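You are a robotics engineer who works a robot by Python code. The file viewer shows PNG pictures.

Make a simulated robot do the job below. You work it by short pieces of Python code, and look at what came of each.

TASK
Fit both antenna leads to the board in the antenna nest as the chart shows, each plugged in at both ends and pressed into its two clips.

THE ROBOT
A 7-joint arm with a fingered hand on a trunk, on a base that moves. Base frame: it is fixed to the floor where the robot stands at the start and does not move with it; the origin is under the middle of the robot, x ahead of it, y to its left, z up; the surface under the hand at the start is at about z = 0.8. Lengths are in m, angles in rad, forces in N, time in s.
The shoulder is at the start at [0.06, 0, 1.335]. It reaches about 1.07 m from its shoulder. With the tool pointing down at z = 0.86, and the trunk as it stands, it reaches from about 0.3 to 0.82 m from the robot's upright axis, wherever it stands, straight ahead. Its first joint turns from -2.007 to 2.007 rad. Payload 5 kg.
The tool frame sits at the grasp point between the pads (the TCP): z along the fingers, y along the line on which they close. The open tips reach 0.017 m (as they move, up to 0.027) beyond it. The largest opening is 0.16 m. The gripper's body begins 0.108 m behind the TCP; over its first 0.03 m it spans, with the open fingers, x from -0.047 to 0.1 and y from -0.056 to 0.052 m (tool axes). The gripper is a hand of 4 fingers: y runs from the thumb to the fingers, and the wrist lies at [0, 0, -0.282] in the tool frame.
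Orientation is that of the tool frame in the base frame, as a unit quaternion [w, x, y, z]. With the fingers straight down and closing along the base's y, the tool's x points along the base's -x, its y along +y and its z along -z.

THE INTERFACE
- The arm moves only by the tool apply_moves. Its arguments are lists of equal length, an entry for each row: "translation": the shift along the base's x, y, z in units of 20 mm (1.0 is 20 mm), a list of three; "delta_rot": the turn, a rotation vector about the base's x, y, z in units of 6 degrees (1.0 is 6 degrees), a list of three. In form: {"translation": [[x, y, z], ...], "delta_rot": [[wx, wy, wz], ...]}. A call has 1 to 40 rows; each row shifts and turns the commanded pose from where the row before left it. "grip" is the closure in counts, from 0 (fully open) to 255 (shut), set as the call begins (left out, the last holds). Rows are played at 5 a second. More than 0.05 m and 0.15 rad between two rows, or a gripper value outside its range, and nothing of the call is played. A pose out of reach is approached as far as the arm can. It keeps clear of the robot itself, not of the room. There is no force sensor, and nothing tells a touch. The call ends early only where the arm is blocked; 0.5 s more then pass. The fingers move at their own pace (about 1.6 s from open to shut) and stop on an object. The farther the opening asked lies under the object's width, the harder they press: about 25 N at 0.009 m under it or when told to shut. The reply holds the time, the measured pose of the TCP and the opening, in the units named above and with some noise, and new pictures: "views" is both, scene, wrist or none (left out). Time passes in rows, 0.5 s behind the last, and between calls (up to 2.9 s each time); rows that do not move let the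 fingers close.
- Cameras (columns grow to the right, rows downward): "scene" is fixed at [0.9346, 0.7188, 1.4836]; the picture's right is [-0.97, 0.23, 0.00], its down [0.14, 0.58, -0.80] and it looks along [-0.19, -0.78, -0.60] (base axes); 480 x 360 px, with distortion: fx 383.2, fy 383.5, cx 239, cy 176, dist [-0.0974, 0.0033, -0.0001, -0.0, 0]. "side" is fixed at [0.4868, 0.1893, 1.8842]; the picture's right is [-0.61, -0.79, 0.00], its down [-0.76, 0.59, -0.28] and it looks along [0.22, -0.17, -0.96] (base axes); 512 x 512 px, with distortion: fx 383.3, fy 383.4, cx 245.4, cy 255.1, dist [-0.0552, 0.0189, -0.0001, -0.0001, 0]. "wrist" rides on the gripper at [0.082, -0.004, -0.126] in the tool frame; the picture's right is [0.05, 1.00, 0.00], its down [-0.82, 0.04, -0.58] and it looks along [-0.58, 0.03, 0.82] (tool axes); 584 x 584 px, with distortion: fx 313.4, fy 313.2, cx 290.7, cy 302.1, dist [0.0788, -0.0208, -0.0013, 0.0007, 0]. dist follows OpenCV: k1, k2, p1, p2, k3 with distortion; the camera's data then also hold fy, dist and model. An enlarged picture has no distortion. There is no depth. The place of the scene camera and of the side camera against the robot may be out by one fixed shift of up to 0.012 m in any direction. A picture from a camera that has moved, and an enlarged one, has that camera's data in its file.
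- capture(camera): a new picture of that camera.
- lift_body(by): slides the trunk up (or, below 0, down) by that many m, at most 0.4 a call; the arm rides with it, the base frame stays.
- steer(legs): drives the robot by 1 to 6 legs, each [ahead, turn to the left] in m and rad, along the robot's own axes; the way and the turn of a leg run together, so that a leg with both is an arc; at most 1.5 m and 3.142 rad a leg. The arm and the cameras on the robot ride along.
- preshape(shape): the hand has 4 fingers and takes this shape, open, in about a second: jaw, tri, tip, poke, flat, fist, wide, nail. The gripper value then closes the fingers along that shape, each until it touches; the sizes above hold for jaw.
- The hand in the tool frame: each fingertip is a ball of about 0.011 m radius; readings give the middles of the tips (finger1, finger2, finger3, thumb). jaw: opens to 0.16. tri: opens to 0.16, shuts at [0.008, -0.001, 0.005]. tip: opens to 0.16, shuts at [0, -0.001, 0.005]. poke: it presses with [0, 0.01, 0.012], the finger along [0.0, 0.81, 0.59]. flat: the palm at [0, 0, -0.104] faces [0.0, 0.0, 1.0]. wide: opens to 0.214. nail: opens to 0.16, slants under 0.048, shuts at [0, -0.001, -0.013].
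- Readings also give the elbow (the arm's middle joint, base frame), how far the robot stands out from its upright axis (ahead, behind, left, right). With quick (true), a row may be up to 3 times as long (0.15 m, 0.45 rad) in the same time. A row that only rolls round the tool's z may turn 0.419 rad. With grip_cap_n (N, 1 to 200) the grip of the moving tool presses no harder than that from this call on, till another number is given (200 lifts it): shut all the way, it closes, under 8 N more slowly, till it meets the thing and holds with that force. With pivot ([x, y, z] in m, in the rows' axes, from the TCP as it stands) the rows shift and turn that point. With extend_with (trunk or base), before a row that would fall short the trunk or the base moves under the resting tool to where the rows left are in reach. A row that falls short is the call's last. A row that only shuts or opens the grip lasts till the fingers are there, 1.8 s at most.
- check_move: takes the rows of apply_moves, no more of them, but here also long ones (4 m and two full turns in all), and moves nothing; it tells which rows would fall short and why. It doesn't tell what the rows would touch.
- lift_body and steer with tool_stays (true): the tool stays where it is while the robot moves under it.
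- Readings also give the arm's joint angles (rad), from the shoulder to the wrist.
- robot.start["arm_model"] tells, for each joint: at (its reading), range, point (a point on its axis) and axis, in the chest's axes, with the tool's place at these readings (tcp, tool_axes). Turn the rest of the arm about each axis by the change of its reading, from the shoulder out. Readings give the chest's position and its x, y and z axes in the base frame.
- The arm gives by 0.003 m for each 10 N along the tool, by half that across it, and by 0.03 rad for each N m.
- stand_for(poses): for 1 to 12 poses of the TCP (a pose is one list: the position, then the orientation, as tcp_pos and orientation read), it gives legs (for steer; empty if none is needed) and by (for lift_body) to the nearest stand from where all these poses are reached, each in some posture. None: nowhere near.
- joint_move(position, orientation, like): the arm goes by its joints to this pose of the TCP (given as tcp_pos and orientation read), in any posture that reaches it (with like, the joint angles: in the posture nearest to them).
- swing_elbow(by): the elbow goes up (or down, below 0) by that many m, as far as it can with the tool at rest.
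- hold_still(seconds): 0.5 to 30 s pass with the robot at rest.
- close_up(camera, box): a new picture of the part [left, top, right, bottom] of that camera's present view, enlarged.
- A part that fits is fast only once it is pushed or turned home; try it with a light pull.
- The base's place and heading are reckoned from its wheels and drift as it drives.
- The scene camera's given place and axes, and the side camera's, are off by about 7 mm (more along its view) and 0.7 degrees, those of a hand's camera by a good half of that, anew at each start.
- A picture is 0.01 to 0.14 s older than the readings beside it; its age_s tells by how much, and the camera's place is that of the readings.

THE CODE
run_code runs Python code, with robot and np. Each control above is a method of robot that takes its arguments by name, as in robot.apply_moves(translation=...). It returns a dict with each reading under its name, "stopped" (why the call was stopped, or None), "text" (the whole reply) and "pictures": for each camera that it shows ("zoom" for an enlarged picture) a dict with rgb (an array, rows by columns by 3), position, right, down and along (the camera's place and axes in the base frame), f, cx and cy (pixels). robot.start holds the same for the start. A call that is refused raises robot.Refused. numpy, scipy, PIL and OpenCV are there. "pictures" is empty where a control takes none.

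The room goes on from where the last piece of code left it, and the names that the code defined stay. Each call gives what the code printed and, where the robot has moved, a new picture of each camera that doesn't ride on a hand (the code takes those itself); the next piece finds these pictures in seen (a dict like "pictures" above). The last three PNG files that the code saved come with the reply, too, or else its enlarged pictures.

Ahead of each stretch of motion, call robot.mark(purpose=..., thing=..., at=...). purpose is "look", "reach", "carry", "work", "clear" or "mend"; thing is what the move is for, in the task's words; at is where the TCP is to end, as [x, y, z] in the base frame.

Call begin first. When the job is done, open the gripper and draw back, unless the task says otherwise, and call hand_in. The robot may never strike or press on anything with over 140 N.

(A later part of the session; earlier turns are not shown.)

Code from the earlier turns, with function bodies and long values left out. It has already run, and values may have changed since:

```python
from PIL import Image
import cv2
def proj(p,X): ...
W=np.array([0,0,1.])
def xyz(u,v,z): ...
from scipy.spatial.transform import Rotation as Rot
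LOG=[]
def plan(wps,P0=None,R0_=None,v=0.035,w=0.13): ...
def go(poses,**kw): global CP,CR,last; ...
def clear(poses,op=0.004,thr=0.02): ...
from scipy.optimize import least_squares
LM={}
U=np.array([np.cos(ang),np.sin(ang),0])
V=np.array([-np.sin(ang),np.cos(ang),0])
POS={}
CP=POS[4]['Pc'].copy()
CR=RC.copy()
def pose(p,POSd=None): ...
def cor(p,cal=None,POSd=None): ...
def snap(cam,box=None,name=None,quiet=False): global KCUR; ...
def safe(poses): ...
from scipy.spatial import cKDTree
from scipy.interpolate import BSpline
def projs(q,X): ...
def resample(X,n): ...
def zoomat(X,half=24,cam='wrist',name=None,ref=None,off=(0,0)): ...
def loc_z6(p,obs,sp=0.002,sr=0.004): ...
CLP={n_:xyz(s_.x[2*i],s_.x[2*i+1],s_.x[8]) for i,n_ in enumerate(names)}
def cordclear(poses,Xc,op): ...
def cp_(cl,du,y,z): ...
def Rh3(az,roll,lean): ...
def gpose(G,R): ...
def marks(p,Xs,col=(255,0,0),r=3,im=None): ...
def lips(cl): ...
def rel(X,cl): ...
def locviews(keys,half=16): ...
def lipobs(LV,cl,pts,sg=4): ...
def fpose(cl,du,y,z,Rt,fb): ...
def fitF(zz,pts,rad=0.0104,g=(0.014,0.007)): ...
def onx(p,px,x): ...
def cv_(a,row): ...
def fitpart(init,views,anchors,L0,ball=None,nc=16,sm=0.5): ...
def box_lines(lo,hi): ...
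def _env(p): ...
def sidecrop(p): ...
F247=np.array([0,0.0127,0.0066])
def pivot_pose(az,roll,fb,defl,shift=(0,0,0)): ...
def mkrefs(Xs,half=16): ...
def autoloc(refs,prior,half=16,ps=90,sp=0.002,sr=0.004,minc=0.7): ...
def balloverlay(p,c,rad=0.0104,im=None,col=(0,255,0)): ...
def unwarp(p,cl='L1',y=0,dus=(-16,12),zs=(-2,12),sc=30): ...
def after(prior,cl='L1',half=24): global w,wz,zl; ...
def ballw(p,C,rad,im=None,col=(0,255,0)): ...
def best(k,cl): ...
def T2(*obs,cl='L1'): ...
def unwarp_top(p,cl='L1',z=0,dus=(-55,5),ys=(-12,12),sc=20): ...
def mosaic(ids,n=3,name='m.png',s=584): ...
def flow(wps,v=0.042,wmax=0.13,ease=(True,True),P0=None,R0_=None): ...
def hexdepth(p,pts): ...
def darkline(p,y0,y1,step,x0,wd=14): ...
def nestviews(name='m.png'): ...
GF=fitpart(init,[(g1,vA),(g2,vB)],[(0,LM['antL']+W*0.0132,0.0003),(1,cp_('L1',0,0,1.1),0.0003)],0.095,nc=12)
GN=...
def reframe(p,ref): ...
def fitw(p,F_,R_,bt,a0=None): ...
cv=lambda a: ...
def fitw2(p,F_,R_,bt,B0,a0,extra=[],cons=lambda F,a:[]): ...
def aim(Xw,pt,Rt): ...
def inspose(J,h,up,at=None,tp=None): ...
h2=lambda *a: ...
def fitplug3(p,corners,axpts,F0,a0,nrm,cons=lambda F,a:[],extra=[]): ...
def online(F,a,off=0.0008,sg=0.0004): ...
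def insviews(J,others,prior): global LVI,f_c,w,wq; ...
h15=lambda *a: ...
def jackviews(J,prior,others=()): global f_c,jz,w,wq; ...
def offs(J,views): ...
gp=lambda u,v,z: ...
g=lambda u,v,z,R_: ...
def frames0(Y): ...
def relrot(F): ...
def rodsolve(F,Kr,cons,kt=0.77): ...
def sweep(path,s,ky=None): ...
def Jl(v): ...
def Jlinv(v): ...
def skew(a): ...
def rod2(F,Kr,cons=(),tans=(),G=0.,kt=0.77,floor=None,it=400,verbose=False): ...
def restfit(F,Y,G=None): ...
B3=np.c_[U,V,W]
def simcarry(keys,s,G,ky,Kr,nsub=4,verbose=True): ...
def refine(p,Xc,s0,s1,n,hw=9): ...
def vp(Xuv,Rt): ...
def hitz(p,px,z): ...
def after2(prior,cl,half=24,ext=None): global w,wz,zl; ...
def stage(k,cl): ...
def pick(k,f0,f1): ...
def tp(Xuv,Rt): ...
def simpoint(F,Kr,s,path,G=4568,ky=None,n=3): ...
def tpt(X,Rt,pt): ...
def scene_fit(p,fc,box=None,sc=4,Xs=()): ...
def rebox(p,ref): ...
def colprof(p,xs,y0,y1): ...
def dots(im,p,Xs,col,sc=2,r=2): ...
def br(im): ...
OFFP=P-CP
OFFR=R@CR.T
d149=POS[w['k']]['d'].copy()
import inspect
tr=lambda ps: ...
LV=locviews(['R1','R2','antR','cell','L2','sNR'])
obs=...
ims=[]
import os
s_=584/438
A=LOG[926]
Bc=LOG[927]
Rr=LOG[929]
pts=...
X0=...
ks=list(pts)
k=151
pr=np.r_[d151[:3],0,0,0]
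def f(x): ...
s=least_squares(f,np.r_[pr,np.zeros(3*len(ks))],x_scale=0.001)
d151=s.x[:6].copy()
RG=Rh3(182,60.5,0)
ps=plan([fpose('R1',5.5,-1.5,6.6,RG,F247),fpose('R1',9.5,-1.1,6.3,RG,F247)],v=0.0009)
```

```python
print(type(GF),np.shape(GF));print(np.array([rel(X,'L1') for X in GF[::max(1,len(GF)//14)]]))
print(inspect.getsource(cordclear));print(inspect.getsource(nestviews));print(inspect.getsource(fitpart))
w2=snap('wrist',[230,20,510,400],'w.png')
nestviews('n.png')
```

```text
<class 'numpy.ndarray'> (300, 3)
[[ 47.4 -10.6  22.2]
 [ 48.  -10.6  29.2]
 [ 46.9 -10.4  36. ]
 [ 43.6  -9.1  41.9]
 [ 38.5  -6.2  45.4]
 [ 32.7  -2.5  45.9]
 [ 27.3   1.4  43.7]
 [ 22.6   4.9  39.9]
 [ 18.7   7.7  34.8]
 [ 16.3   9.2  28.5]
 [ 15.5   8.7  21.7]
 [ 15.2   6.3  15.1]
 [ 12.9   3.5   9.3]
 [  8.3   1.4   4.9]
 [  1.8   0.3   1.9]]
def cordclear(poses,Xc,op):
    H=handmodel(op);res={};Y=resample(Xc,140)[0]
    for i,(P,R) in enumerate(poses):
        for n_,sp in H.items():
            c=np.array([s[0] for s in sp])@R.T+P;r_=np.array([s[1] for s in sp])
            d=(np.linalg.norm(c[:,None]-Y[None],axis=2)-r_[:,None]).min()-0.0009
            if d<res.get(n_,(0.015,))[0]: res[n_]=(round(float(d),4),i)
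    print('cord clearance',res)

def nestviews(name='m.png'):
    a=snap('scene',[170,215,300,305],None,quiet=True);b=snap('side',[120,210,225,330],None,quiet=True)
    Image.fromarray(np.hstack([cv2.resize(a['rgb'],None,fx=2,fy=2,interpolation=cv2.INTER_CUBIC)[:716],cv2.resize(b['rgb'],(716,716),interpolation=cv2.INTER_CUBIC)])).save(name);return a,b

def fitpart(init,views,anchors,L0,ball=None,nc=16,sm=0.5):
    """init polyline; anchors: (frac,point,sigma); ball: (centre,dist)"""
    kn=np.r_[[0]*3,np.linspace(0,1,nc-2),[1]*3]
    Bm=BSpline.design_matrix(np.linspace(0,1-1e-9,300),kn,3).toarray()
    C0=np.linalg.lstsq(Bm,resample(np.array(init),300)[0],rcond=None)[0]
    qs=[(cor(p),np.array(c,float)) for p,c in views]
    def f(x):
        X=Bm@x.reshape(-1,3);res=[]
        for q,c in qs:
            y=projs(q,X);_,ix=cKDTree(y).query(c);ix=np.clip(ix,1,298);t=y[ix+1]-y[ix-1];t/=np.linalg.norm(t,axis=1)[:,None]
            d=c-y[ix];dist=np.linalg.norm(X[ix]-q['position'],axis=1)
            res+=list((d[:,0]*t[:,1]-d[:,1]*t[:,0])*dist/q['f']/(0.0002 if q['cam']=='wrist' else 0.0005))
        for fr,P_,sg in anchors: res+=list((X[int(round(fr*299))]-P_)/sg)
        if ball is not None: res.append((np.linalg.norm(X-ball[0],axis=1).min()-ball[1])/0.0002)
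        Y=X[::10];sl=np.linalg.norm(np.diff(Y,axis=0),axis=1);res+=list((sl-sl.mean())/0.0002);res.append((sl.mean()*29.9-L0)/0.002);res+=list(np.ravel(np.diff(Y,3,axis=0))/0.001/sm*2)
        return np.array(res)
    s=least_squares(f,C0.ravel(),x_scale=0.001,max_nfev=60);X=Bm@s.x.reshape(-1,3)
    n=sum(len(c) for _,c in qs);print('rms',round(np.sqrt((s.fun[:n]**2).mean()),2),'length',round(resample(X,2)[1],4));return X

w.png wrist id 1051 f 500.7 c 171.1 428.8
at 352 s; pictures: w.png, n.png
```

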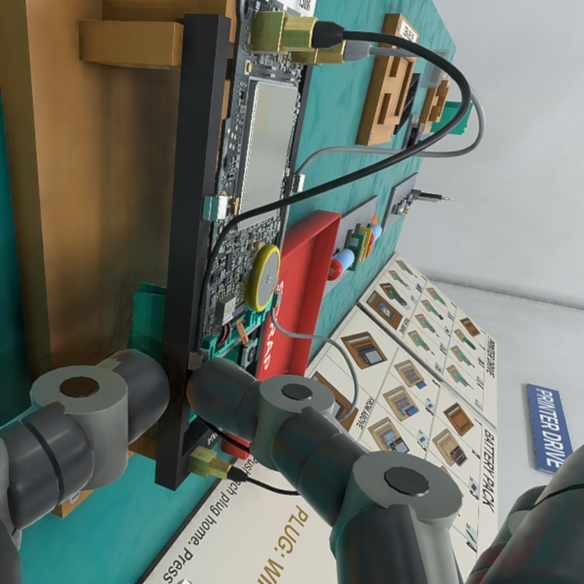

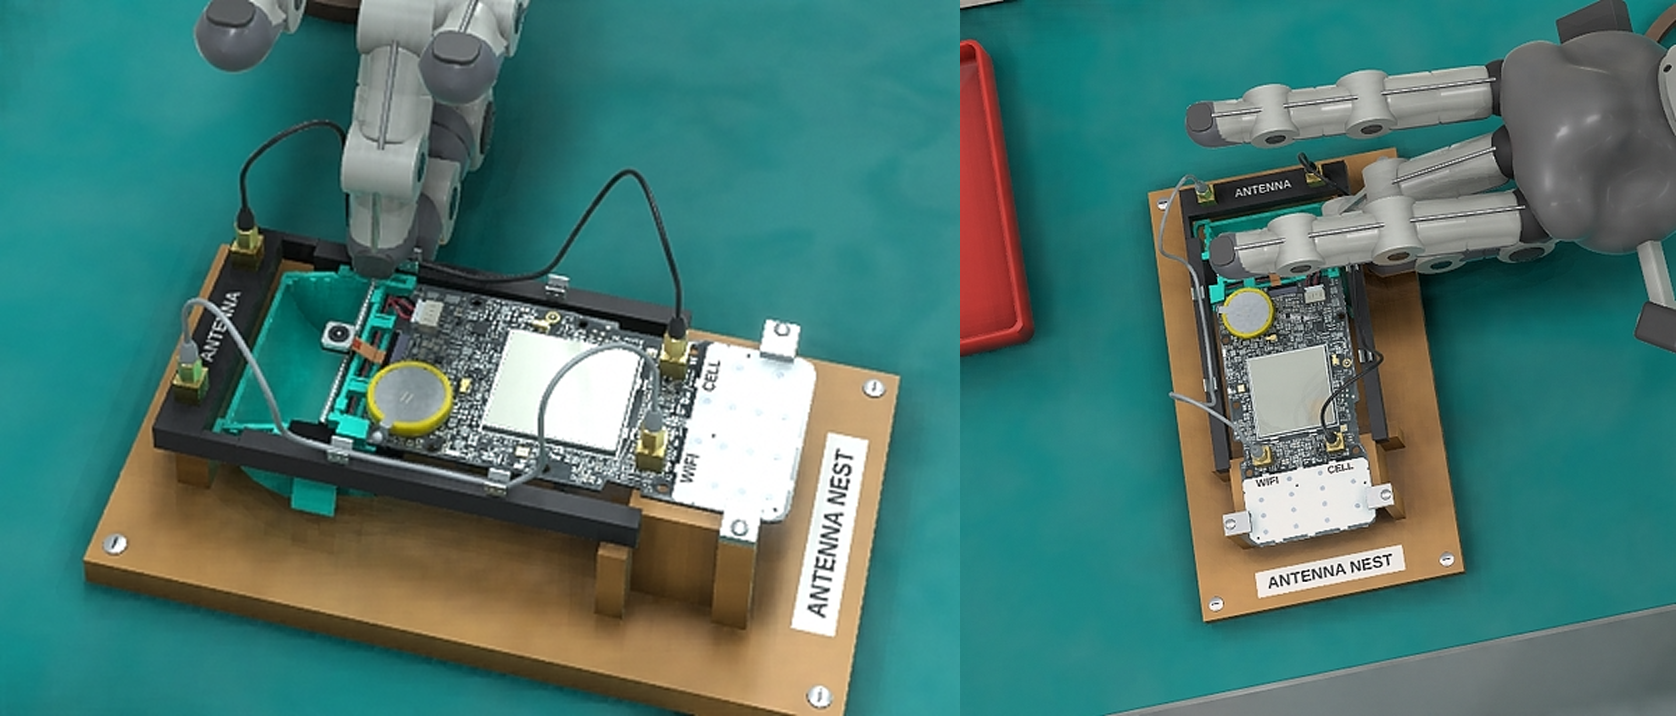

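```python
wa=snap('wrist',[270,30,470,230],None,quiet=True)
sa=snap('scene',[222,228,270,276],None,quiet=True)
sb=snap('side',[160,250,202,292],None,quiet=True)
wb=zoomat(cp_('R2',0,0,5),40)
print([p['rgb'].shape for p in (wa,sa,sb,wb)],wa['id'],sa['id'],sb['id'],wb['id'])
Image.fromarray(np.hstack([wa['rgb'],wb['rgb']])).save('a1.png')
Image.fromarray(np.hstack([cv2.resize(sa['rgb'],None,fx=2,fy=2,interpolation=cv2.INTER_CUBIC)[:720],cv2.resize(sb['rgb'],(720,720),interpolation=cv2.INTER_CUBIC)])).save('a2.png')
print(resample(GF,2)[1],resample(GN,2)[1]);print(np.array([rel(X,'L2') for X in GN[::20]]))
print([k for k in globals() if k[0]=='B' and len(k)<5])
```

```text
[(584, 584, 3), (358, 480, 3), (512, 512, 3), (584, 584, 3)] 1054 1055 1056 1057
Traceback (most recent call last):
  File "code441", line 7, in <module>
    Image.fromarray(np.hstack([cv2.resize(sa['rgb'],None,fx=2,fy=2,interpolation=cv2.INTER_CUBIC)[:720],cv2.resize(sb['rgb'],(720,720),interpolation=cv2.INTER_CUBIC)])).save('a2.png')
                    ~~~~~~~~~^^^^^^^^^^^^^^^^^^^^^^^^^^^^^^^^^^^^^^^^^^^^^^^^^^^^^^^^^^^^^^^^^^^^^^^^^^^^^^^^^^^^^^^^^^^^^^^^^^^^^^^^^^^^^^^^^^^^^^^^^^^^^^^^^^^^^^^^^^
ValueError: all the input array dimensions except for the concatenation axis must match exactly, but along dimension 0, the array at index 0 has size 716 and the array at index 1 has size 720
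at 352 s; pictures: a1.png
```

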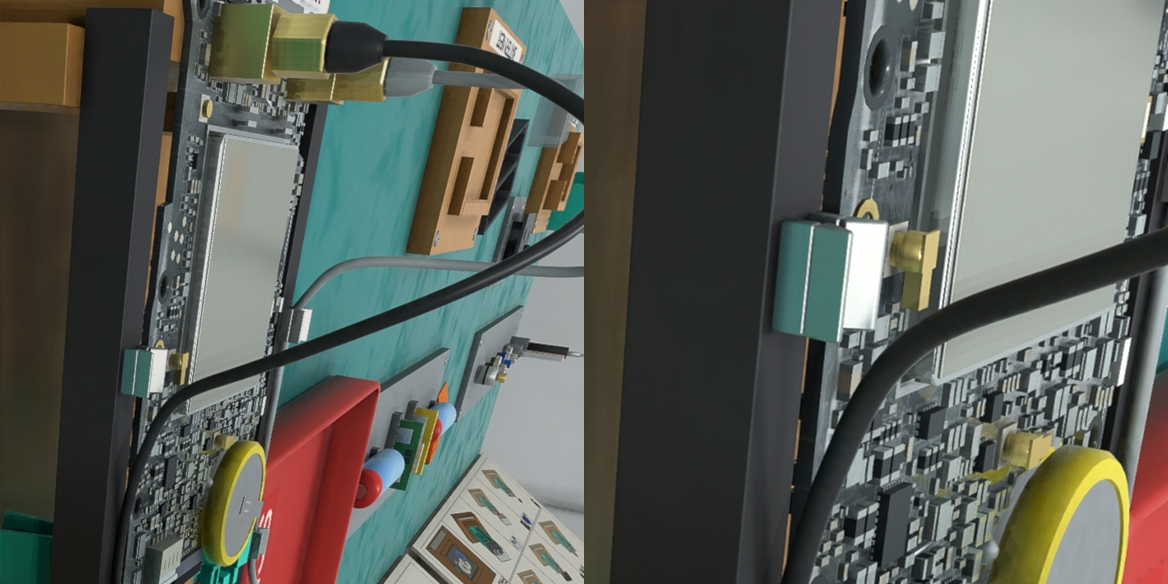

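```python
Image.fromarray(np.hstack([cv2.resize(sa['rgb'],None,fx=2,fy=2,interpolation=cv2.INTER_CUBIC),cv2.resize(sb['rgb'],(716,716),interpolation=cv2.INTER_CUBIC)])).save('a2.png')
print(resample(GF,2)[1],resample(GN,2)[1]);print(np.array([rel(X,'L2') for X in GN[::20]]))
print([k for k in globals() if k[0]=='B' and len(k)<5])
wa=snap('wrist',[280,10,500,230],None,quiet=True)
p151=LOG[1012]
Image.fromarray(np.hstack([cv2.resize(wa['rgb'],(876,876),interpolation=cv2.INTER_CUBIC),cv2.resize(p151['rgb'][30:249,280:499],(876,876),interpolation=cv2.INTER_CUBIC)])).save('a1.png')
```

```text
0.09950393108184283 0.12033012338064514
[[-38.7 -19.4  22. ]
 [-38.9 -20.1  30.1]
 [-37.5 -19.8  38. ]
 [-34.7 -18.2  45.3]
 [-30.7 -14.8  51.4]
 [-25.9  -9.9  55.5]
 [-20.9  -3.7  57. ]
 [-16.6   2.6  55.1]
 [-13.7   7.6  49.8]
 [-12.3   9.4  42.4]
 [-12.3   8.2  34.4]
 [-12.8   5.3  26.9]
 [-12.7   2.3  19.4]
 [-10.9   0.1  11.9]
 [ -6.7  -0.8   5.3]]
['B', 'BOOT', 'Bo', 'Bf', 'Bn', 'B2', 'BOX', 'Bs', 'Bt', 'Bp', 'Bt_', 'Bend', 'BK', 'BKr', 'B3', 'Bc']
at 352 s; pictures: a2.png, a1.png
```

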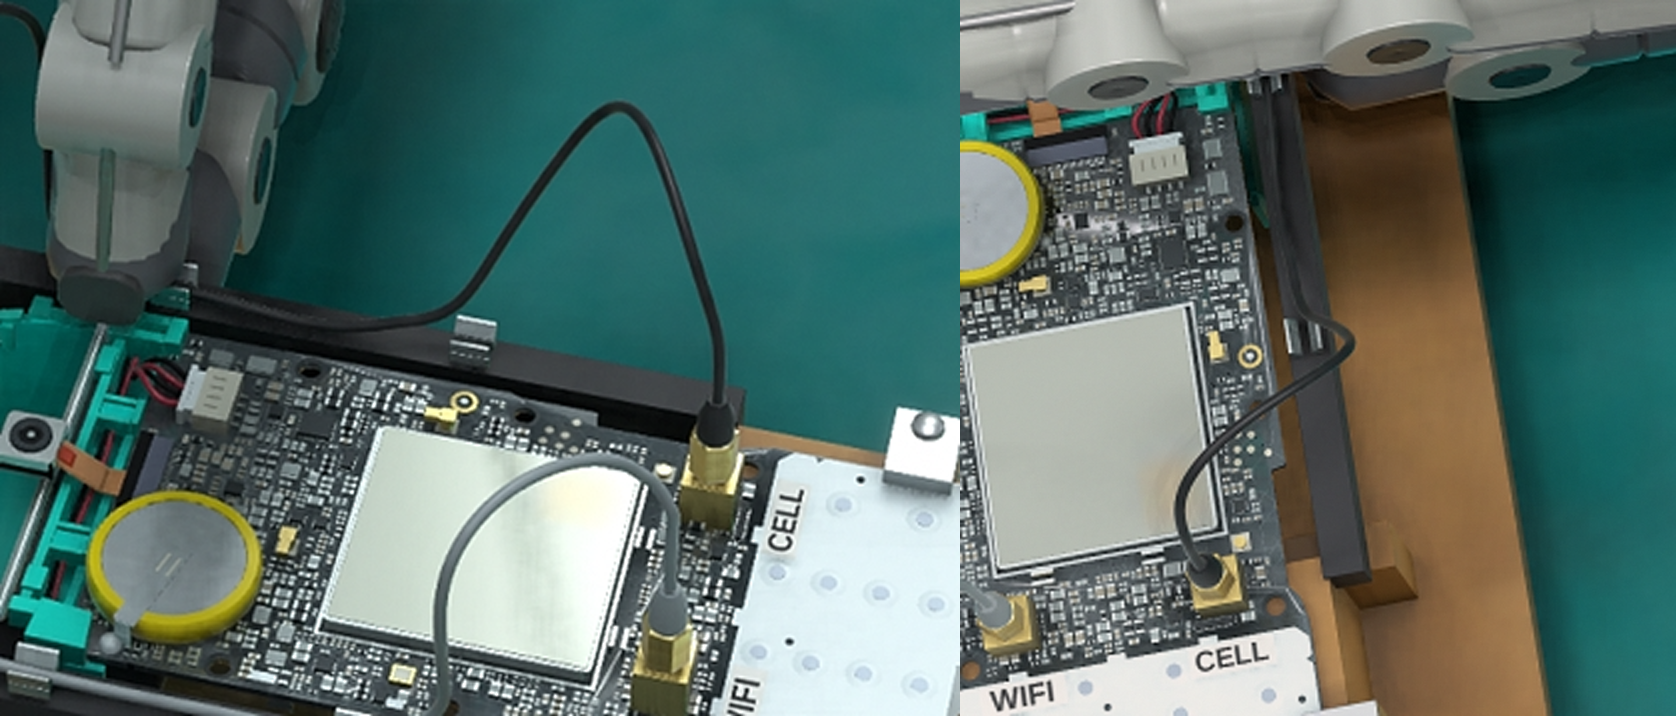

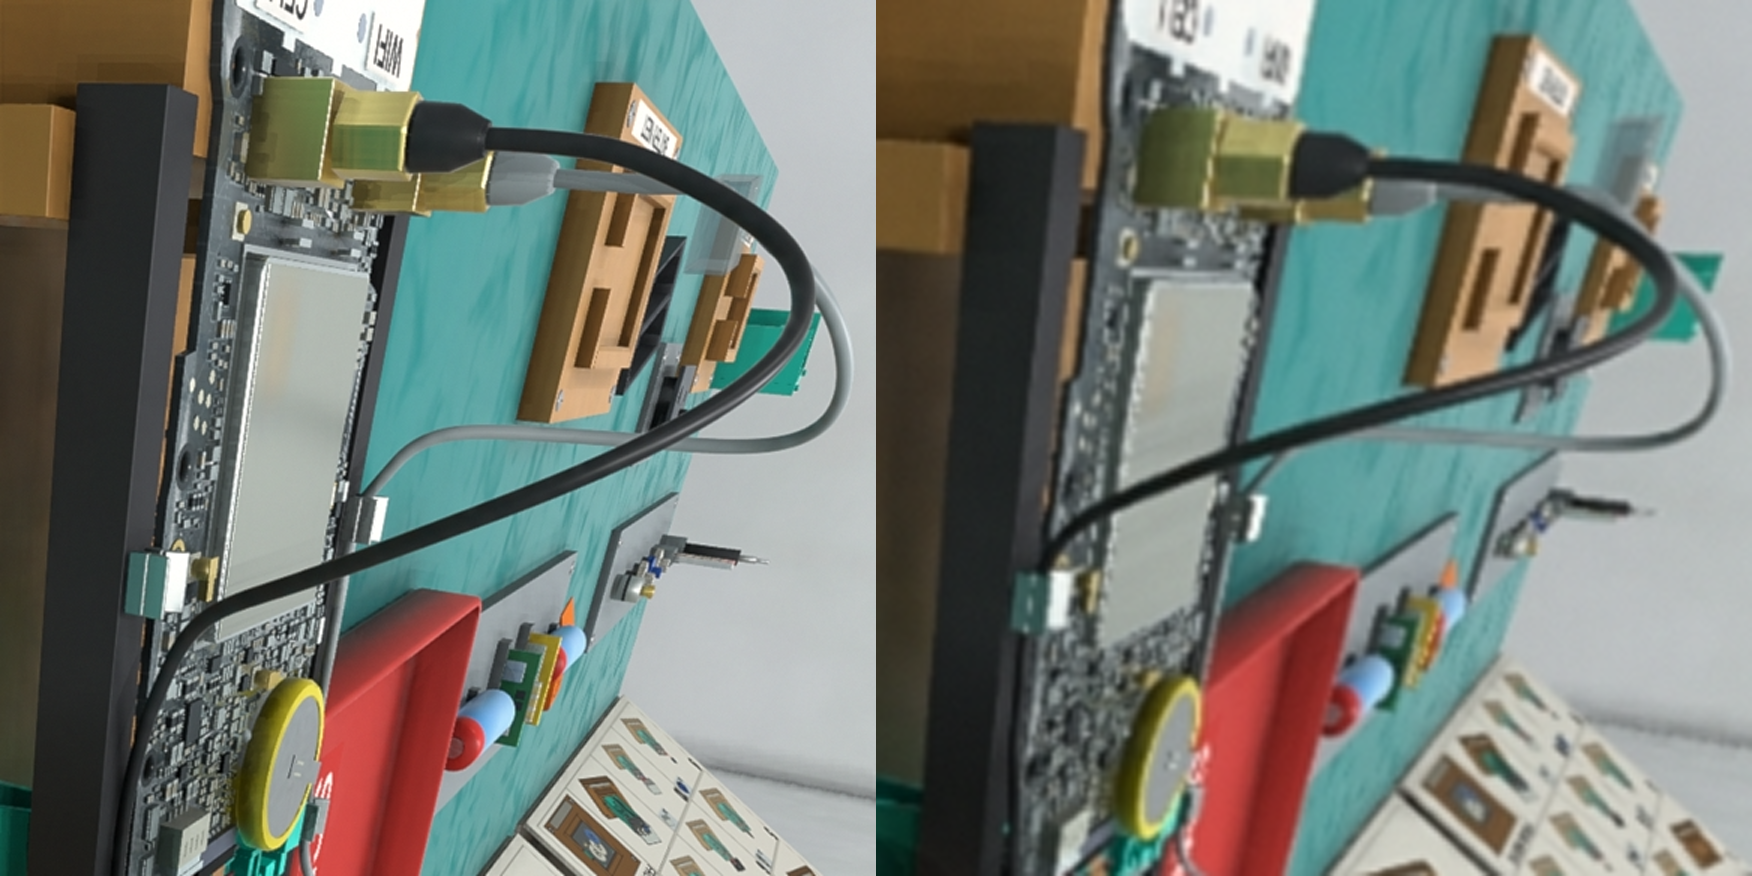

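```python
cw=np.array([(500,139),(560,143),(620,155),(680,178),(740,212),(785,252),(803,298),(788,345),(745,385),(680,424),(600,461),(500,500),(400,539),(300,577),(235,601),(200,627),(175,665),(155,720),(140,780),(131,850)])/1.5
cs=np.array([(718,390),(715,340),(700,280),(682,215),(660,155),(640,120),(618,105),(595,118),(560,160),(520,218),(485,274),(460,305),(430,318),(380,324),(320,321),(260,308),(215,298)])/2
cb=(np.array([(1198,560),(1184,530),(1183,495),(1200,460),(1235,425),(1280,397),(1325,370),(1348,348),(1338,328),(1315,314),(1300,295),(1293,255),(1283,200),(1274,150),(1268,105)])-[960,0])*512/716
P0=xyz(0,-0.016,0.8679) if False else None
init=[cp_('R2',-39,19.5,21),cp_('R2',-39,19.5,35),cp_('R2',-35,15,50),cp_('R2',-22,3,52),cp_('R2',-8,-4,30),cp_('R2',3,-1,9),cp_('R2',15,0,3),cp_('R2',30,0,1.2),cp_('R1',0,0,1.1)]
anch=[(0,cp_('R2',-39,19.5,21),0.0007),(1,cp_('R1',0,0,1.1),0.0002)]
BN=fitpart(init,[(wa,cw),(sa,cs),(sb,cb)],anch,0.15,nc=20)
Y,Ln=resample(BN[::-1],300)
for s in range(0,int(Ln*1e3),5): print(s,rel(Y[int(round(s/Ln/1e3*299))],'R2'))
Image.fromarray(np.hstack([cv2.resize(marks(p,BN[::6],r=2),(584,584)) for p in (wa,sa,sb)])).save('m.png')
```

```text
rms 0.86 length 0.1498
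0 [44.9  0.1  1.1]
5 [39.9  0.4  1.4]
10 [34.9  0.7  1.7]
15 [29.9  1.   2. ]
20 [24.9  1.1  2.1]
25 [19.9  1.1  2.4]
30 [14.9  0.9  3.1]
35 [10.1  0.4  4.3]
40 [ 5.7 -0.7  6.3]
45 [ 2.  -2.2  9.3]
50 [-0.9 -4.1 12.9]
55 [-3.1 -6.2 17. ]
60 [-5.1 -8.1 21.1]
65 [-7.1 -9.7 25.4]
70 [ -9.3 -10.9  29.7]
75 [-11.6 -11.5  34.2]
80 [-13.9 -11.2  38.6]
85 [-16.2 -10.1  42.9]
90 [-18.5  -8.   46.8]
95 [-20.7  -4.9  50. ]
100 [-23.   -1.   52.3]
105 [-25.3   3.2  53.5]
110 [-27.7   7.6  53.4]
115 [-30.2  11.6  51.8]
120 [-32.5  14.9  48.8]
125 [-34.6  17.1  44.9]
130 [-36.3  18.5  40.4]
135 [-37.6  19.3  35.6]
140 [-38.4  19.5  31.2]
145 [-38.9  19.5  26.2]
at 352 s; pictures: m.png
```

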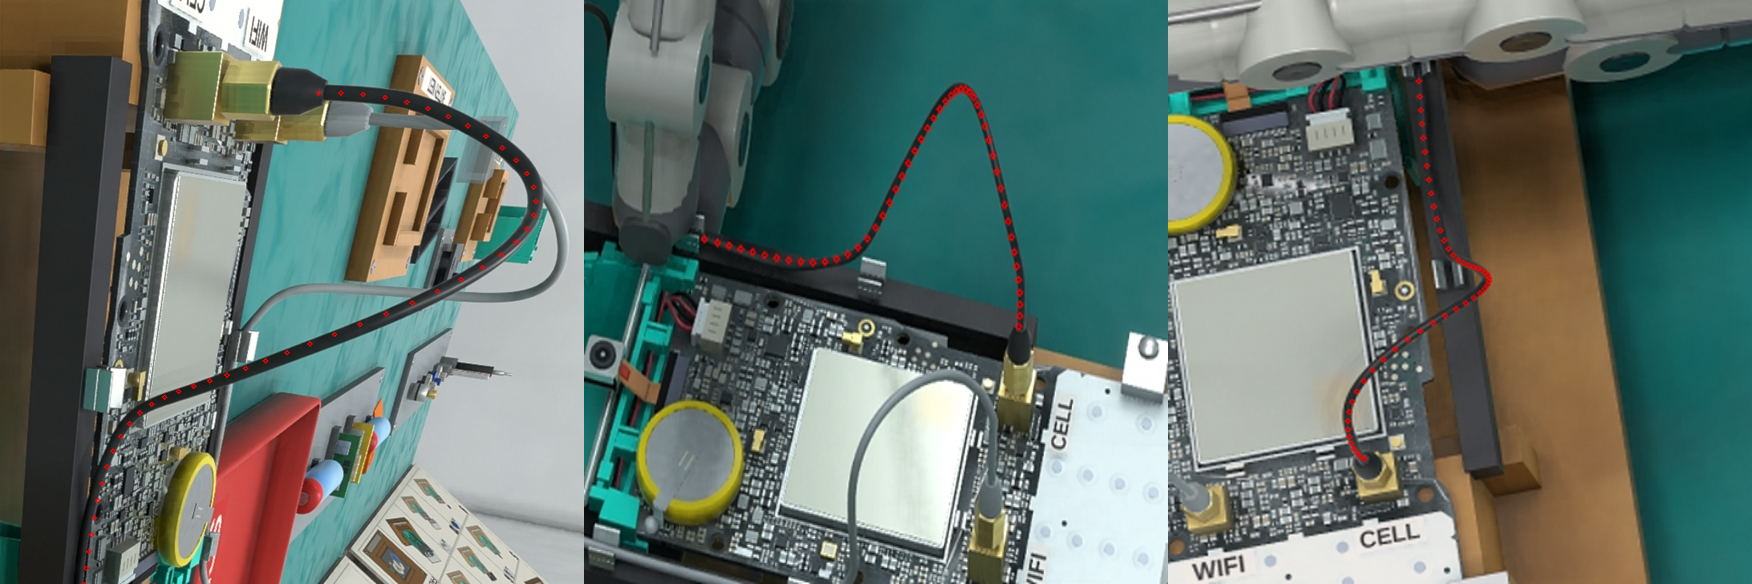

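```python
print(OFFP,(CP+OFFP+OFFR@CR@F247-CLP['R1'])@B3*1e3)
s1=plan([fpose('R1',14.5,-1.1,6.8,RG,F247)],v=0.00125)
s2=[fpose('R1',14.6,-0.8,9.5,RG,F247),fpose('R1',14.3,0,13,RG,F247),fpose('R1',12.5,0.8,17,RG,F247),fpose('R1',8,1.2,21.5,Rh3(182,59.5,0),F247)]
s3=flow([fpose('R1',-2,1,27,Rh3(182,55,0),F247)+(0.012,),fpose('R1',-15,1,30,Rh3(182,44,0),F247)+(0.014,),fpose('R1',-26,2,30,Rh3(182,33,0),F247)+(0.012,)],wmax=0.09,ease=(False,True),P0=s2[-1][0],R0_=s2[-1][1])
ps=s1+s2+s3
safe(ps)
clear(tr(s2[1:]+s3),0.004,0.008)
GFm=np.array([cp_('R1',r[0],-r[1],r[2]*1.2) for r in [rel(X,'L1') for X in GF]])
for nm,c in (('BN',BN[:230]),('GN',GN),('GF',GF),('far~',GFm)): print(nm,end=' ');cordclear(tr(s3),c,0.004)
print(np.array([rel(P+R@F247,'R1') for P,R in tr(s3)]))
```

```text
[-0.0008  0.0008  0.0011] [ 9.5 -1.1  6.3]
flow 7 max step 0.0 0.0
rows 16 net turn 27.5
clear {('nails', 'frame'): (-0.0017, 1), ('nails', 'board'): (0.0012, 0), ('thtip', 'frame'): (-0.0028, 2), ('ftip', 'frame'): (0.0003, 0), ('ftip', 'board'): (0.001, 0), ('thtip', 'board'): (0.0077, 2)}
BN cord clearance {'nails': (0.0135, 6), 'thtip': (0.0143, 6), 'ftip': (0.0147, 6)}
GN cord clearance {'f1': (0.0139, 6)}
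GF cord clearance {}
far~ cord clearance {'nails': (0.009, 1), 'thtip': (0.003, 0), 'ftip': (0.007, 0), 'f2': (0.0067, 0)}
[[ -0.9   1.   26.6]
 [ -7.1   1.   28.6]
 [-12.    0.9  29.7]
 [-16.8   1.1  30.1]
 [-21.3   1.4  30.3]
 [-24.6   1.8  30.2]
 [-26.    2.   30. ]]
at 352 s; pictures: scene, side
```

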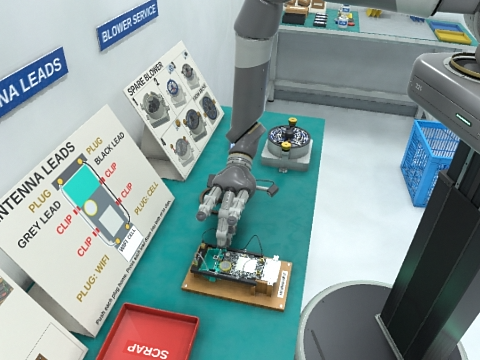

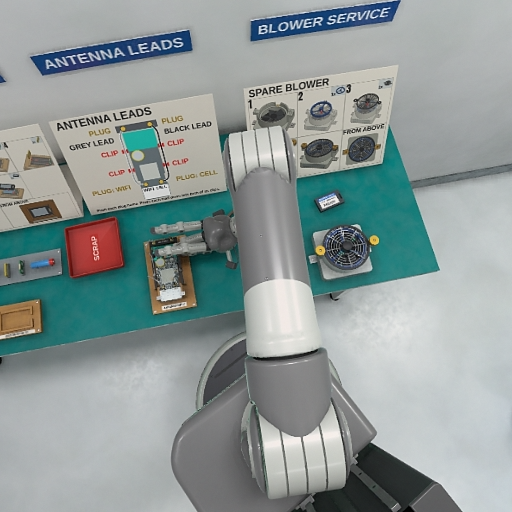

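```python
s2=[fpose('R1',14.6,-1.1,9.5,RG,F247),fpose('R1',14.3,-1.1,13,RG,F247),fpose('R1',12.5,-1.3,17,RG,F247),fpose('R1',8,-1.5,21.5,Rh3(182,59,0),F247)]
s3=flow([fpose('R1',-2,-1.5,27,Rh3(182,54,0),F247)+(0.012,),fpose('R1',-15,0,30,Rh3(182,44,0),F247)+(0.014,),fpose('R1',-26,2,30,Rh3(182,33,0),F247)+(0.012,)],wmax=0.09,ease=(False,True),P0=s2[-1][0],R0_=s2[-1][1])
clear(tr(s2[1:]+s3),0.004,0.008)
safe(s1+s2+s3)
robot.mark(purpose='work',thing='black lead into its far clip',at=[float(x) for x in s1[-1][0]])
go(s1+s2[:2])
robot.mark(purpose='mend',thing='black lead, which came out of its near clip',at=[float(x) for x in s3[-1][0]])
go(s2[2:]+s3)
w=snap('wrist',None,'w.png');POS[w['k']]['d']=d149.copy()
LV=locviews(['R1','R2','antR','cell','L2','wifi'])
```

```text
flow 6 max step 0.0 0.0
clear {('nails', 'frame'): (0.0002, 0), ('nails', 'board'): (0.0012, 0), ('thtip', 'frame'): (-0.0009, 0), ('ftip', 'frame'): (0.0003, 0), ('ftip', 'board'): (0.0017, 0)}
rows 15 net turn 27.5
t 353.6 stopped None uv [ 0.0975 -0.0481  0.852 ] err mm [-1.5  1.7  2.1] deg [ 0.2 -0.2  0. ]
 open 0.0037 tips [[0.03, 0.1261, -0.0148], [0.0008, 0.0057, 0.0039], [-0.0296, 0.1238, -0.0141], [-0.0007, -0.0164, 0.0033]] q [0.517, 1.382, -0.129, 1.663, -1.312, -1.419, 0.49] elbow [ 0.04 -0.24  1.37]
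t 355.5 stopped None uv [ 0.0581 -0.0476  0.8741] err mm [-0.9  1.   0.8] deg [-0.07 -0.39  0.06]
 open 0.0054 tips [[0.03, 0.1261, -0.0148], [0.0001, 0.0121, 0.0062], [-0.0296, 0.1238, -0.0141], [-0.0007, -0.0164, 0.0033]] q [0.134, 1.084, -0.307, 2.04, -1.236, -0.981, 0.354] elbow [-0.   -0.11  1.49]
pose 153 reading-chain [-0.9  1.   0.8] cam-chain [-1.4  1.5  1. ] [-0.07 -0.39  0.06]
w.png wrist id 1059 f 313.4 c 290.7 302.1
at 356 s; pictures: scene, side, w.png, m.png
```

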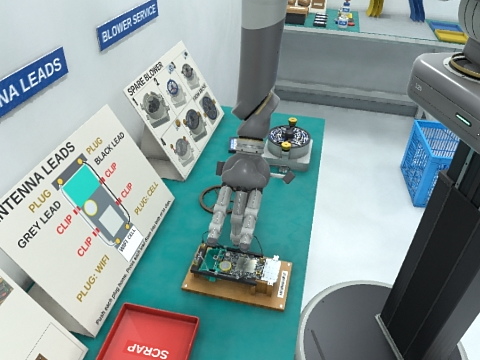

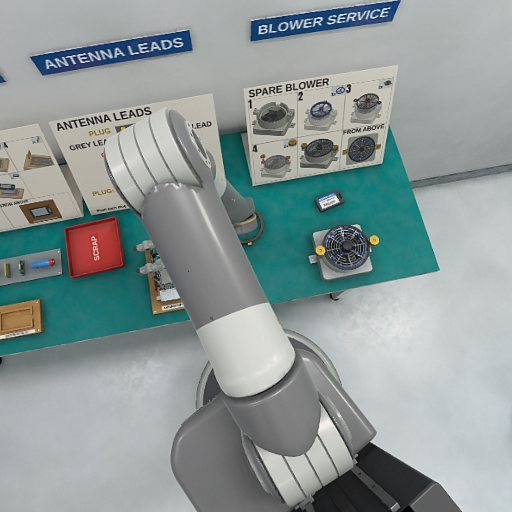

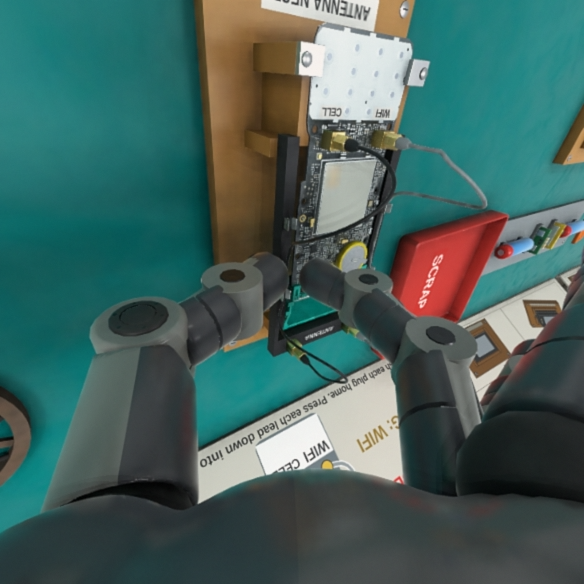

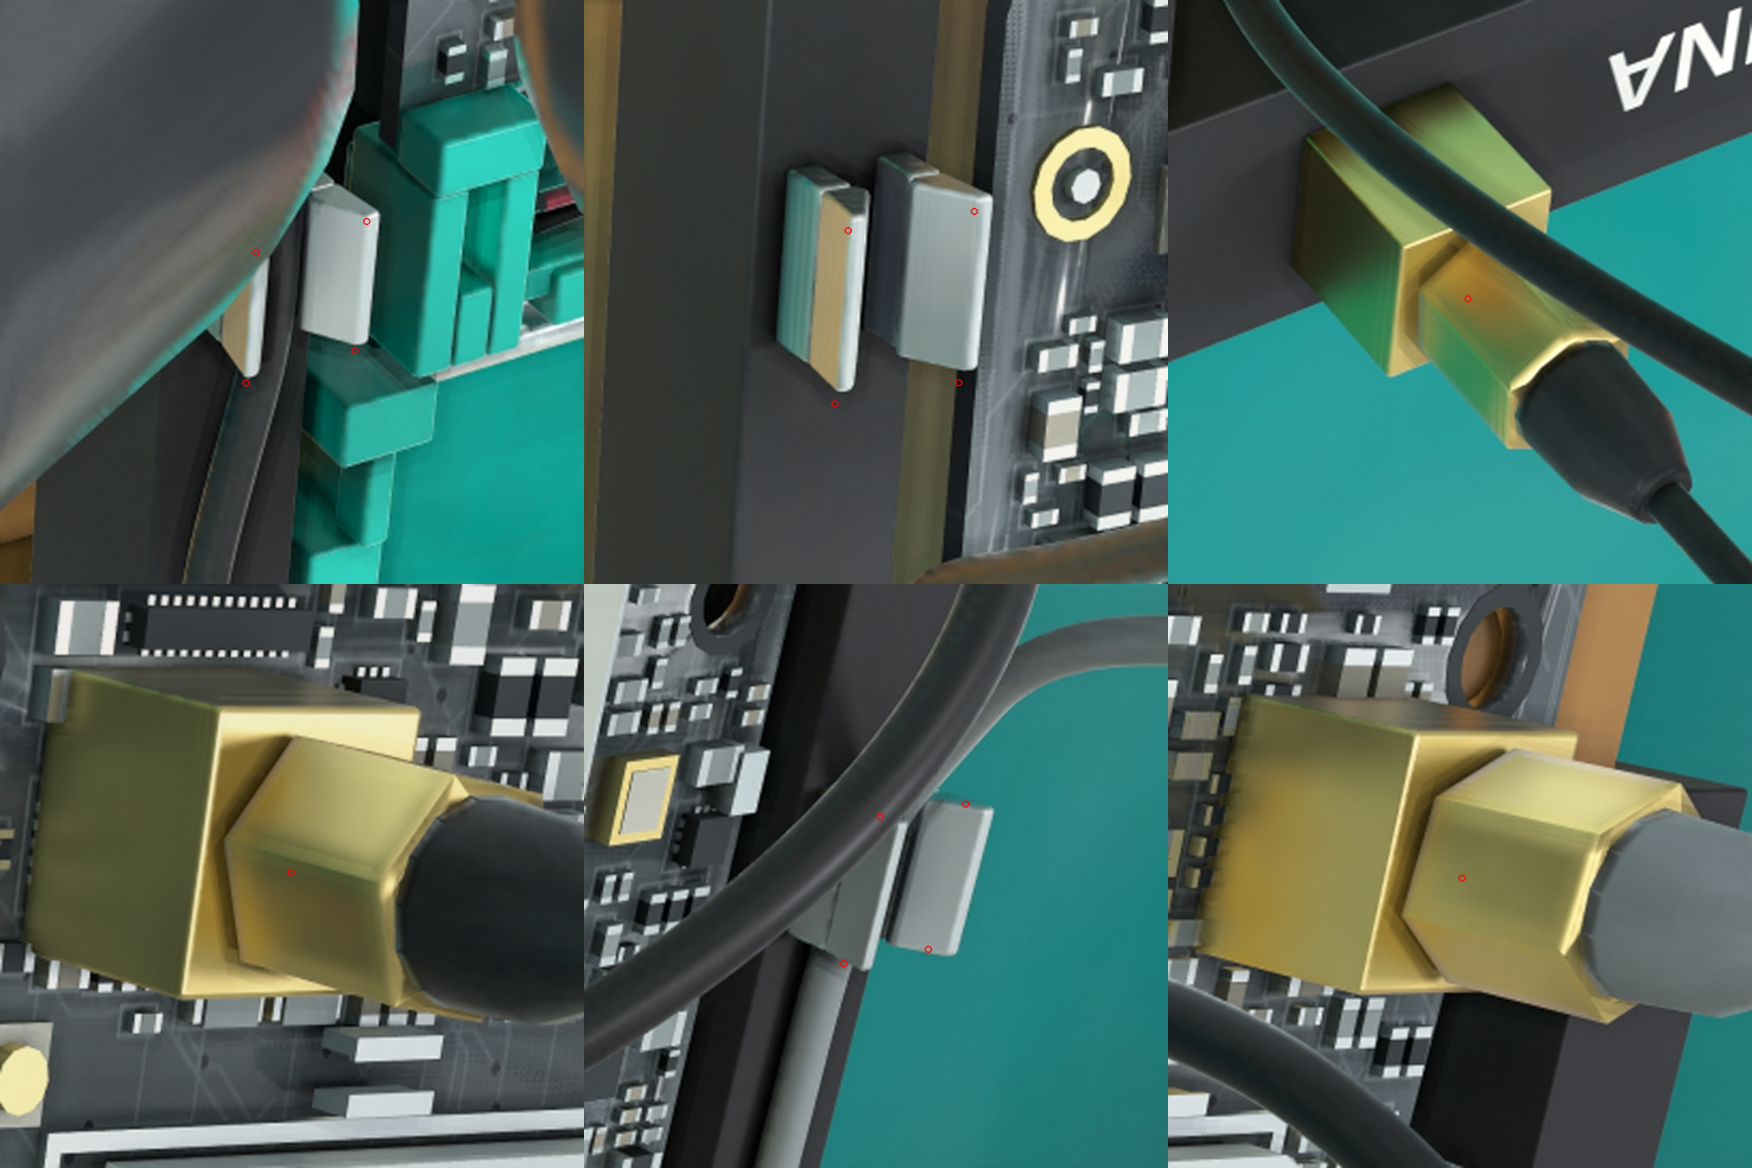

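```python
JC={n:X0[n]+np.array(o)*1e-3 for n,o in dict(a0=(-0.1,0.2,0.6),a1=(0.1,0.2,0.8),a2=(0.1,0.1,0.7),c0=(0.6,0.6,0.6),c1=(0.4,0.5,0.6)).items()}
L2_=lips('R2');L1_=lips('R1')
obs=[(L2_[0],(861-584,214),LV['R2'],4),(L2_[1],(846-584,388),LV['R2'],4),(L2_[2],(986-584,198),LV['R2'],4),(L2_[3],(971-584,367),LV['R2'],4),
(L1_[1],(254,375),LV['R1'],4),(L1_[2],(374,214),LV['R1'],4),(L1_[3],(362,342),LV['R1'],4),
(JC['a0'],(1405-1168,247),LV['antR'],4),(JC['a1'],(1391-1168,376),LV['antR'],4),(JC['a2'],(1550-1168,191),LV['antR'],4),(JC['c0'],(220,712-584),LV['cell'],4),(JC['c1'],(184,993-584),LV['cell'],4)]
loc_z6(w,obs,sp=0.002,sr=0.004);d153=POS[w['k']]['d'].copy()
P,R=pose(w);print('OFFP now',P-CP,OFFP,np.degrees(Rot.from_matrix(R@CR.T).as_rotvec()),np.degrees(Rot.from_matrix(OFFR).as_rotvec()))
wa=snap('wrist',[265,130,415,280],None,quiet=True);wf=snap('wrist',[250,270,370,390],None,quiet=True)
sa=snap('scene',[186,226,276,293],None,quiet=True)
sb=snap('side',[150,240,205,295],None,quiet=True)
Image.fromarray(np.hstack([cv2.resize(p['rgb'],None,fx=1.5,fy=1.5,interpolation=cv2.INTER_CUBIC) for p in (wa,wf)])).save('a1.png')
Image.fromarray(np.hstack([cv2.resize(sa['rgb'],None,fx=2,fy=2,interpolation=cv2.INTER_CUBIC),cv2.resize(sb['rgb'],(sa['rgb'].shape[0]*2,)*2,interpolation=cv2.INTER_CUBIC)])).save('a2.png');print(sa['rgb'].shape)
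```

```text
loc [-0.17 -0.18  0.65  5.12 -1.41  0.94] [-1.5  0.1 -1.1  0.1 -1.2 -0.7 -1.4  0.1 -0.3 -0.7 -0.1 -0.9 -0.1 -0.5  0.4 -0.5  1.3  1.   1.   0.5  2.5  0.7  0.7  0.6]
OFFP now [-0.0006  0.0003  0.001 ] [-0.0008  0.0008  0.0011] [ 0.2517 -0.2671  0.0636] [ 0.0386 -0.0288  0.1268]
(358, 480, 3)
at 356 s; pictures: a1.png, a2.png
```

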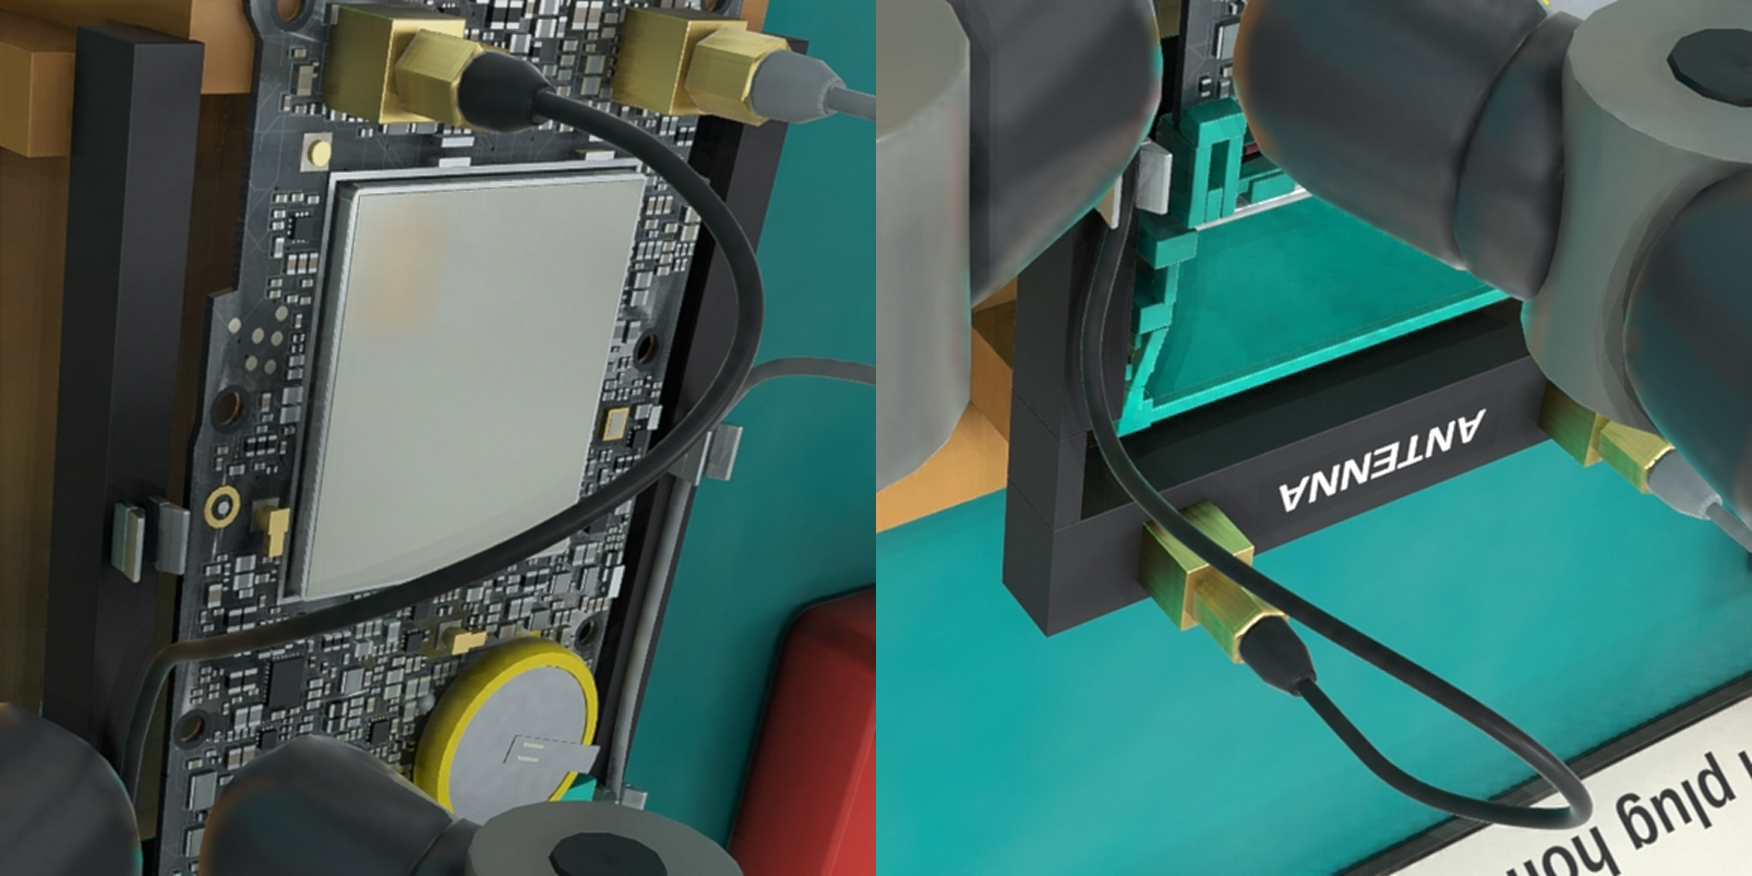

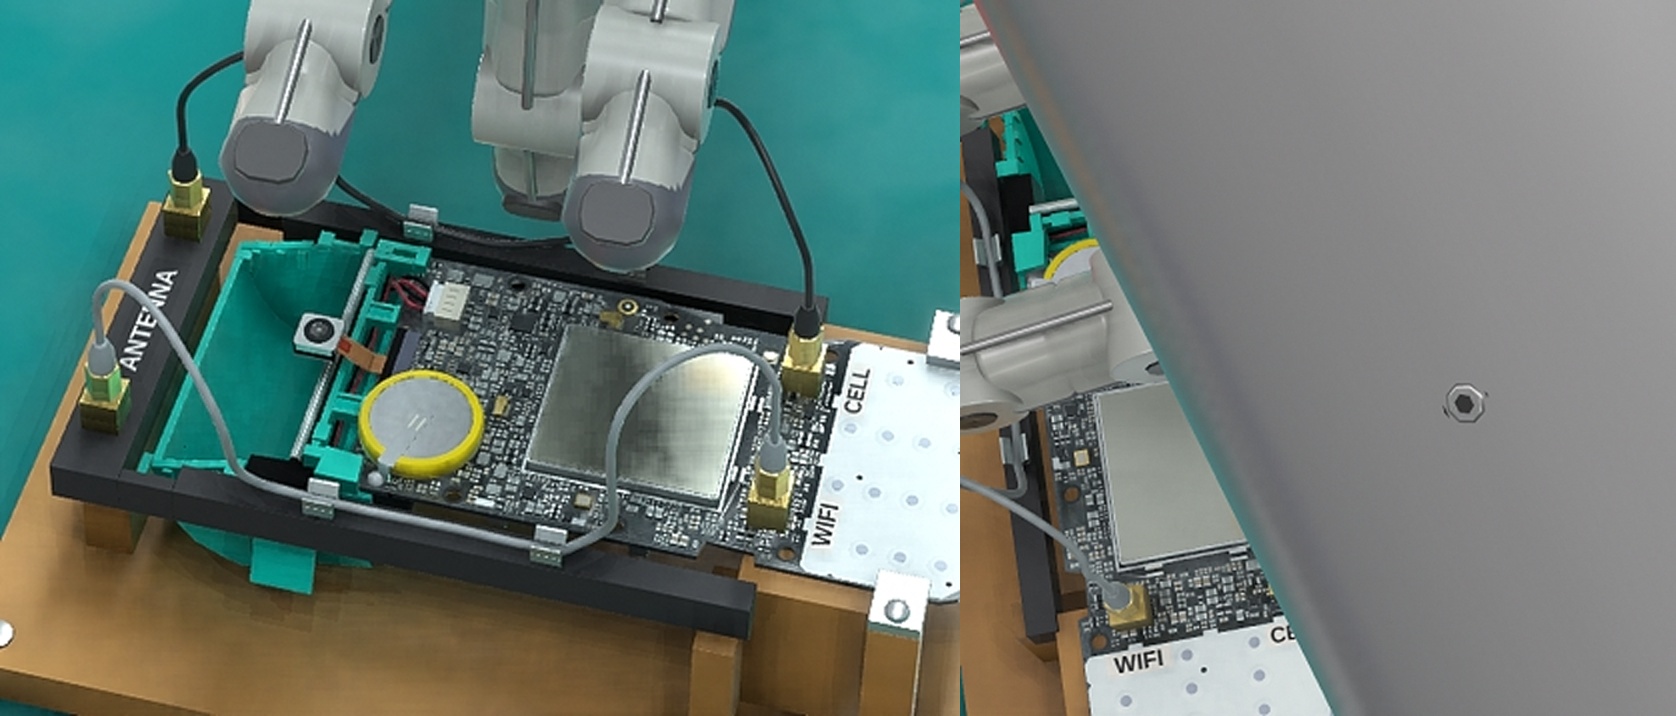

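```python
cw=np.array([(555,103),(600,121),(650,149),(700,192),(735,245),(750,305),(738,365),(700,420),(650,468),(590,508),(520,549),(450,578),(380,601),(300,625),(230,643),(185,652),(162,664),(148,700),(138,745),(130,785)])/1.5
cs=np.array([(808,295),(806,255),(792,215),(775,175),(755,135),(735,110),(720,102),(562,241),(530,244),(500,242),(470,235),(445,229)])/2
Yold,Lold=resample(BN[::-1],151)   # from R1 to the plug, 1 mm apart
def refit(Yold,Lold,shift,views,nb=10,k2=1.0):
    n=len(Yold);t=np.linspace(0,1-1e-9,n);kn=np.r_[[0]*3,np.linspace(0,1,nb-2),[1]*3];Bm=BSpline.design_matrix(t,kn,3).toarray()
    qs=[(cor(p),c) for p,c in views];sl0=np.linalg.norm(np.diff(Yold,axis=0),axis=1)
    def f(x):
        D=Bm@x.reshape(-1,3);X=Yold+D;r=[]
        for q,c in qs:
            y=projs(q,X);_,ix=cKDTree(y).query(c);ix=np.clip(ix,1,n-2);tt=y[ix+1]-y[ix-1];tt/=np.linalg.norm(tt,axis=1)[:,None];d=c-y[ix]
            r+=list((d[:,0]*tt[:,1]-d[:,1]*tt[:,0])*np.linalg.norm(X[ix]-q['position'],axis=1)/q['f']/(0.00025 if q['cam']=='wrist' else 0.0005))
        r+=list(D[-1]/0.0003)+list(D[-4]/0.0003)
        i=int(round(shift));r+=list((X[i]-cp_('R1',0,0,1.5))/np.array([0.001,0.0002,0.0003]))
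        r+=list((np.linalg.norm(np.diff(X[::5],axis=0),axis=1)-np.linalg.norm(np.diff(Yold[::5],axis=0),axis=1))/0.00005)
        r+=list(np.ravel(np.diff(D[::5],2,axis=0))/0.0001*k2)
        return np.array(r)
    s=least_squares(f,np.zeros(nb*3),x_scale=0.001,max_nfev=80);m=sum(len(c) for _,c in qs);print('rms',np.sqrt((s.fun[:m]**2).mean()).round(2),s.cost.round(1))
    return Yold+Bm@s.x.reshape(-1,3)
Y2=refit(Yold,Lold,5,[(wa,cw),(sa,cs)])
for i in range(0,151,5): print(i,rel(Y2[i],'R2'),rel(Yold[i],'R2'))
Image.fromarray(np.hstack([cv2.resize(marks(p,Y2[::3],r=2),(876,876)) for p in (wa,sa)])).save('m.png')
```

```text
rms 0.7 24.5
0 [50.5  0.1  1.1] [44.9  0.1  1.1]
5 [45.5  0.3  1.3] [39.9  0.4  1.4]
10 [40.5  0.4  1.5] [34.9  0.7  1.7]
15 [35.5  0.5  1.7] [30.  1.  2.]
20 [30.6  0.5  1.9] [25.   1.1  2.1]
25 [25.6  0.5  2.2] [20.   1.1  2.4]
30 [20.7  0.4  3. ] [15.   0.9  3. ]
35 [16.   0.   4.4] [10.2  0.4  4.2]
40 [11.6 -0.7  6.7] [ 5.8 -0.6  6.3]
45 [ 7.9 -1.9  9.9] [ 2.1 -2.2  9.2]
50 [ 5.1 -3.4 13.8] [-0.8 -4.1 12.8]
55 [ 2.9 -4.9 18. ] [-3.  -6.1 16.8]
60 [ 0.9 -6.4 22.4] [-5. -8. 21.]
65 [-1.2 -7.7 26.7] [-7.  -9.7 25.2]
70 [-3.6 -8.5 31. ] [ -9.2 -10.9  29.5]
75 [-6.1 -8.9 35.3] [-11.5 -11.5  33.9]
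80 [-8.8 -8.6 39.5] [-13.8 -11.3  38.4]
85 [-11.5  -7.4  43.6] [-16.1 -10.2  42.6]
90 [-14.2  -5.4  47.2] [-18.3  -8.1  46.6]
95 [-17.   -2.6  50.2] [-20.6  -5.1  49.8]
100 [-19.8   1.   52.4] [-22.8  -1.3  52.2]
105 [-22.6   4.9  53.5] [-25.1   2.9  53.5]
110 [-25.5   9.   53.4] [-27.5   7.3  53.4]
115 [-28.5  12.7  51.9] [-30.   11.3  51.9]
120 [-31.3  15.7  49.1] [-32.3  14.6  49.1]
125 [-33.8  17.7  45.3] [-34.4  17.   45.2]
130 [-35.8  18.9  40.9] [-36.2  18.4  40.8]
135 [-37.4  19.5  36.2] [-37.5  19.2  36. ]
140 [-38.5  19.7  31.3] [-38.4  19.5  31.1]
145 [-39.   19.5  26.3] [-38.9  19.5  26.2]
150 [-39.1  19.1  21.4] [-38.8  19.1  21.2]
at 356 s; pictures: m.png
```

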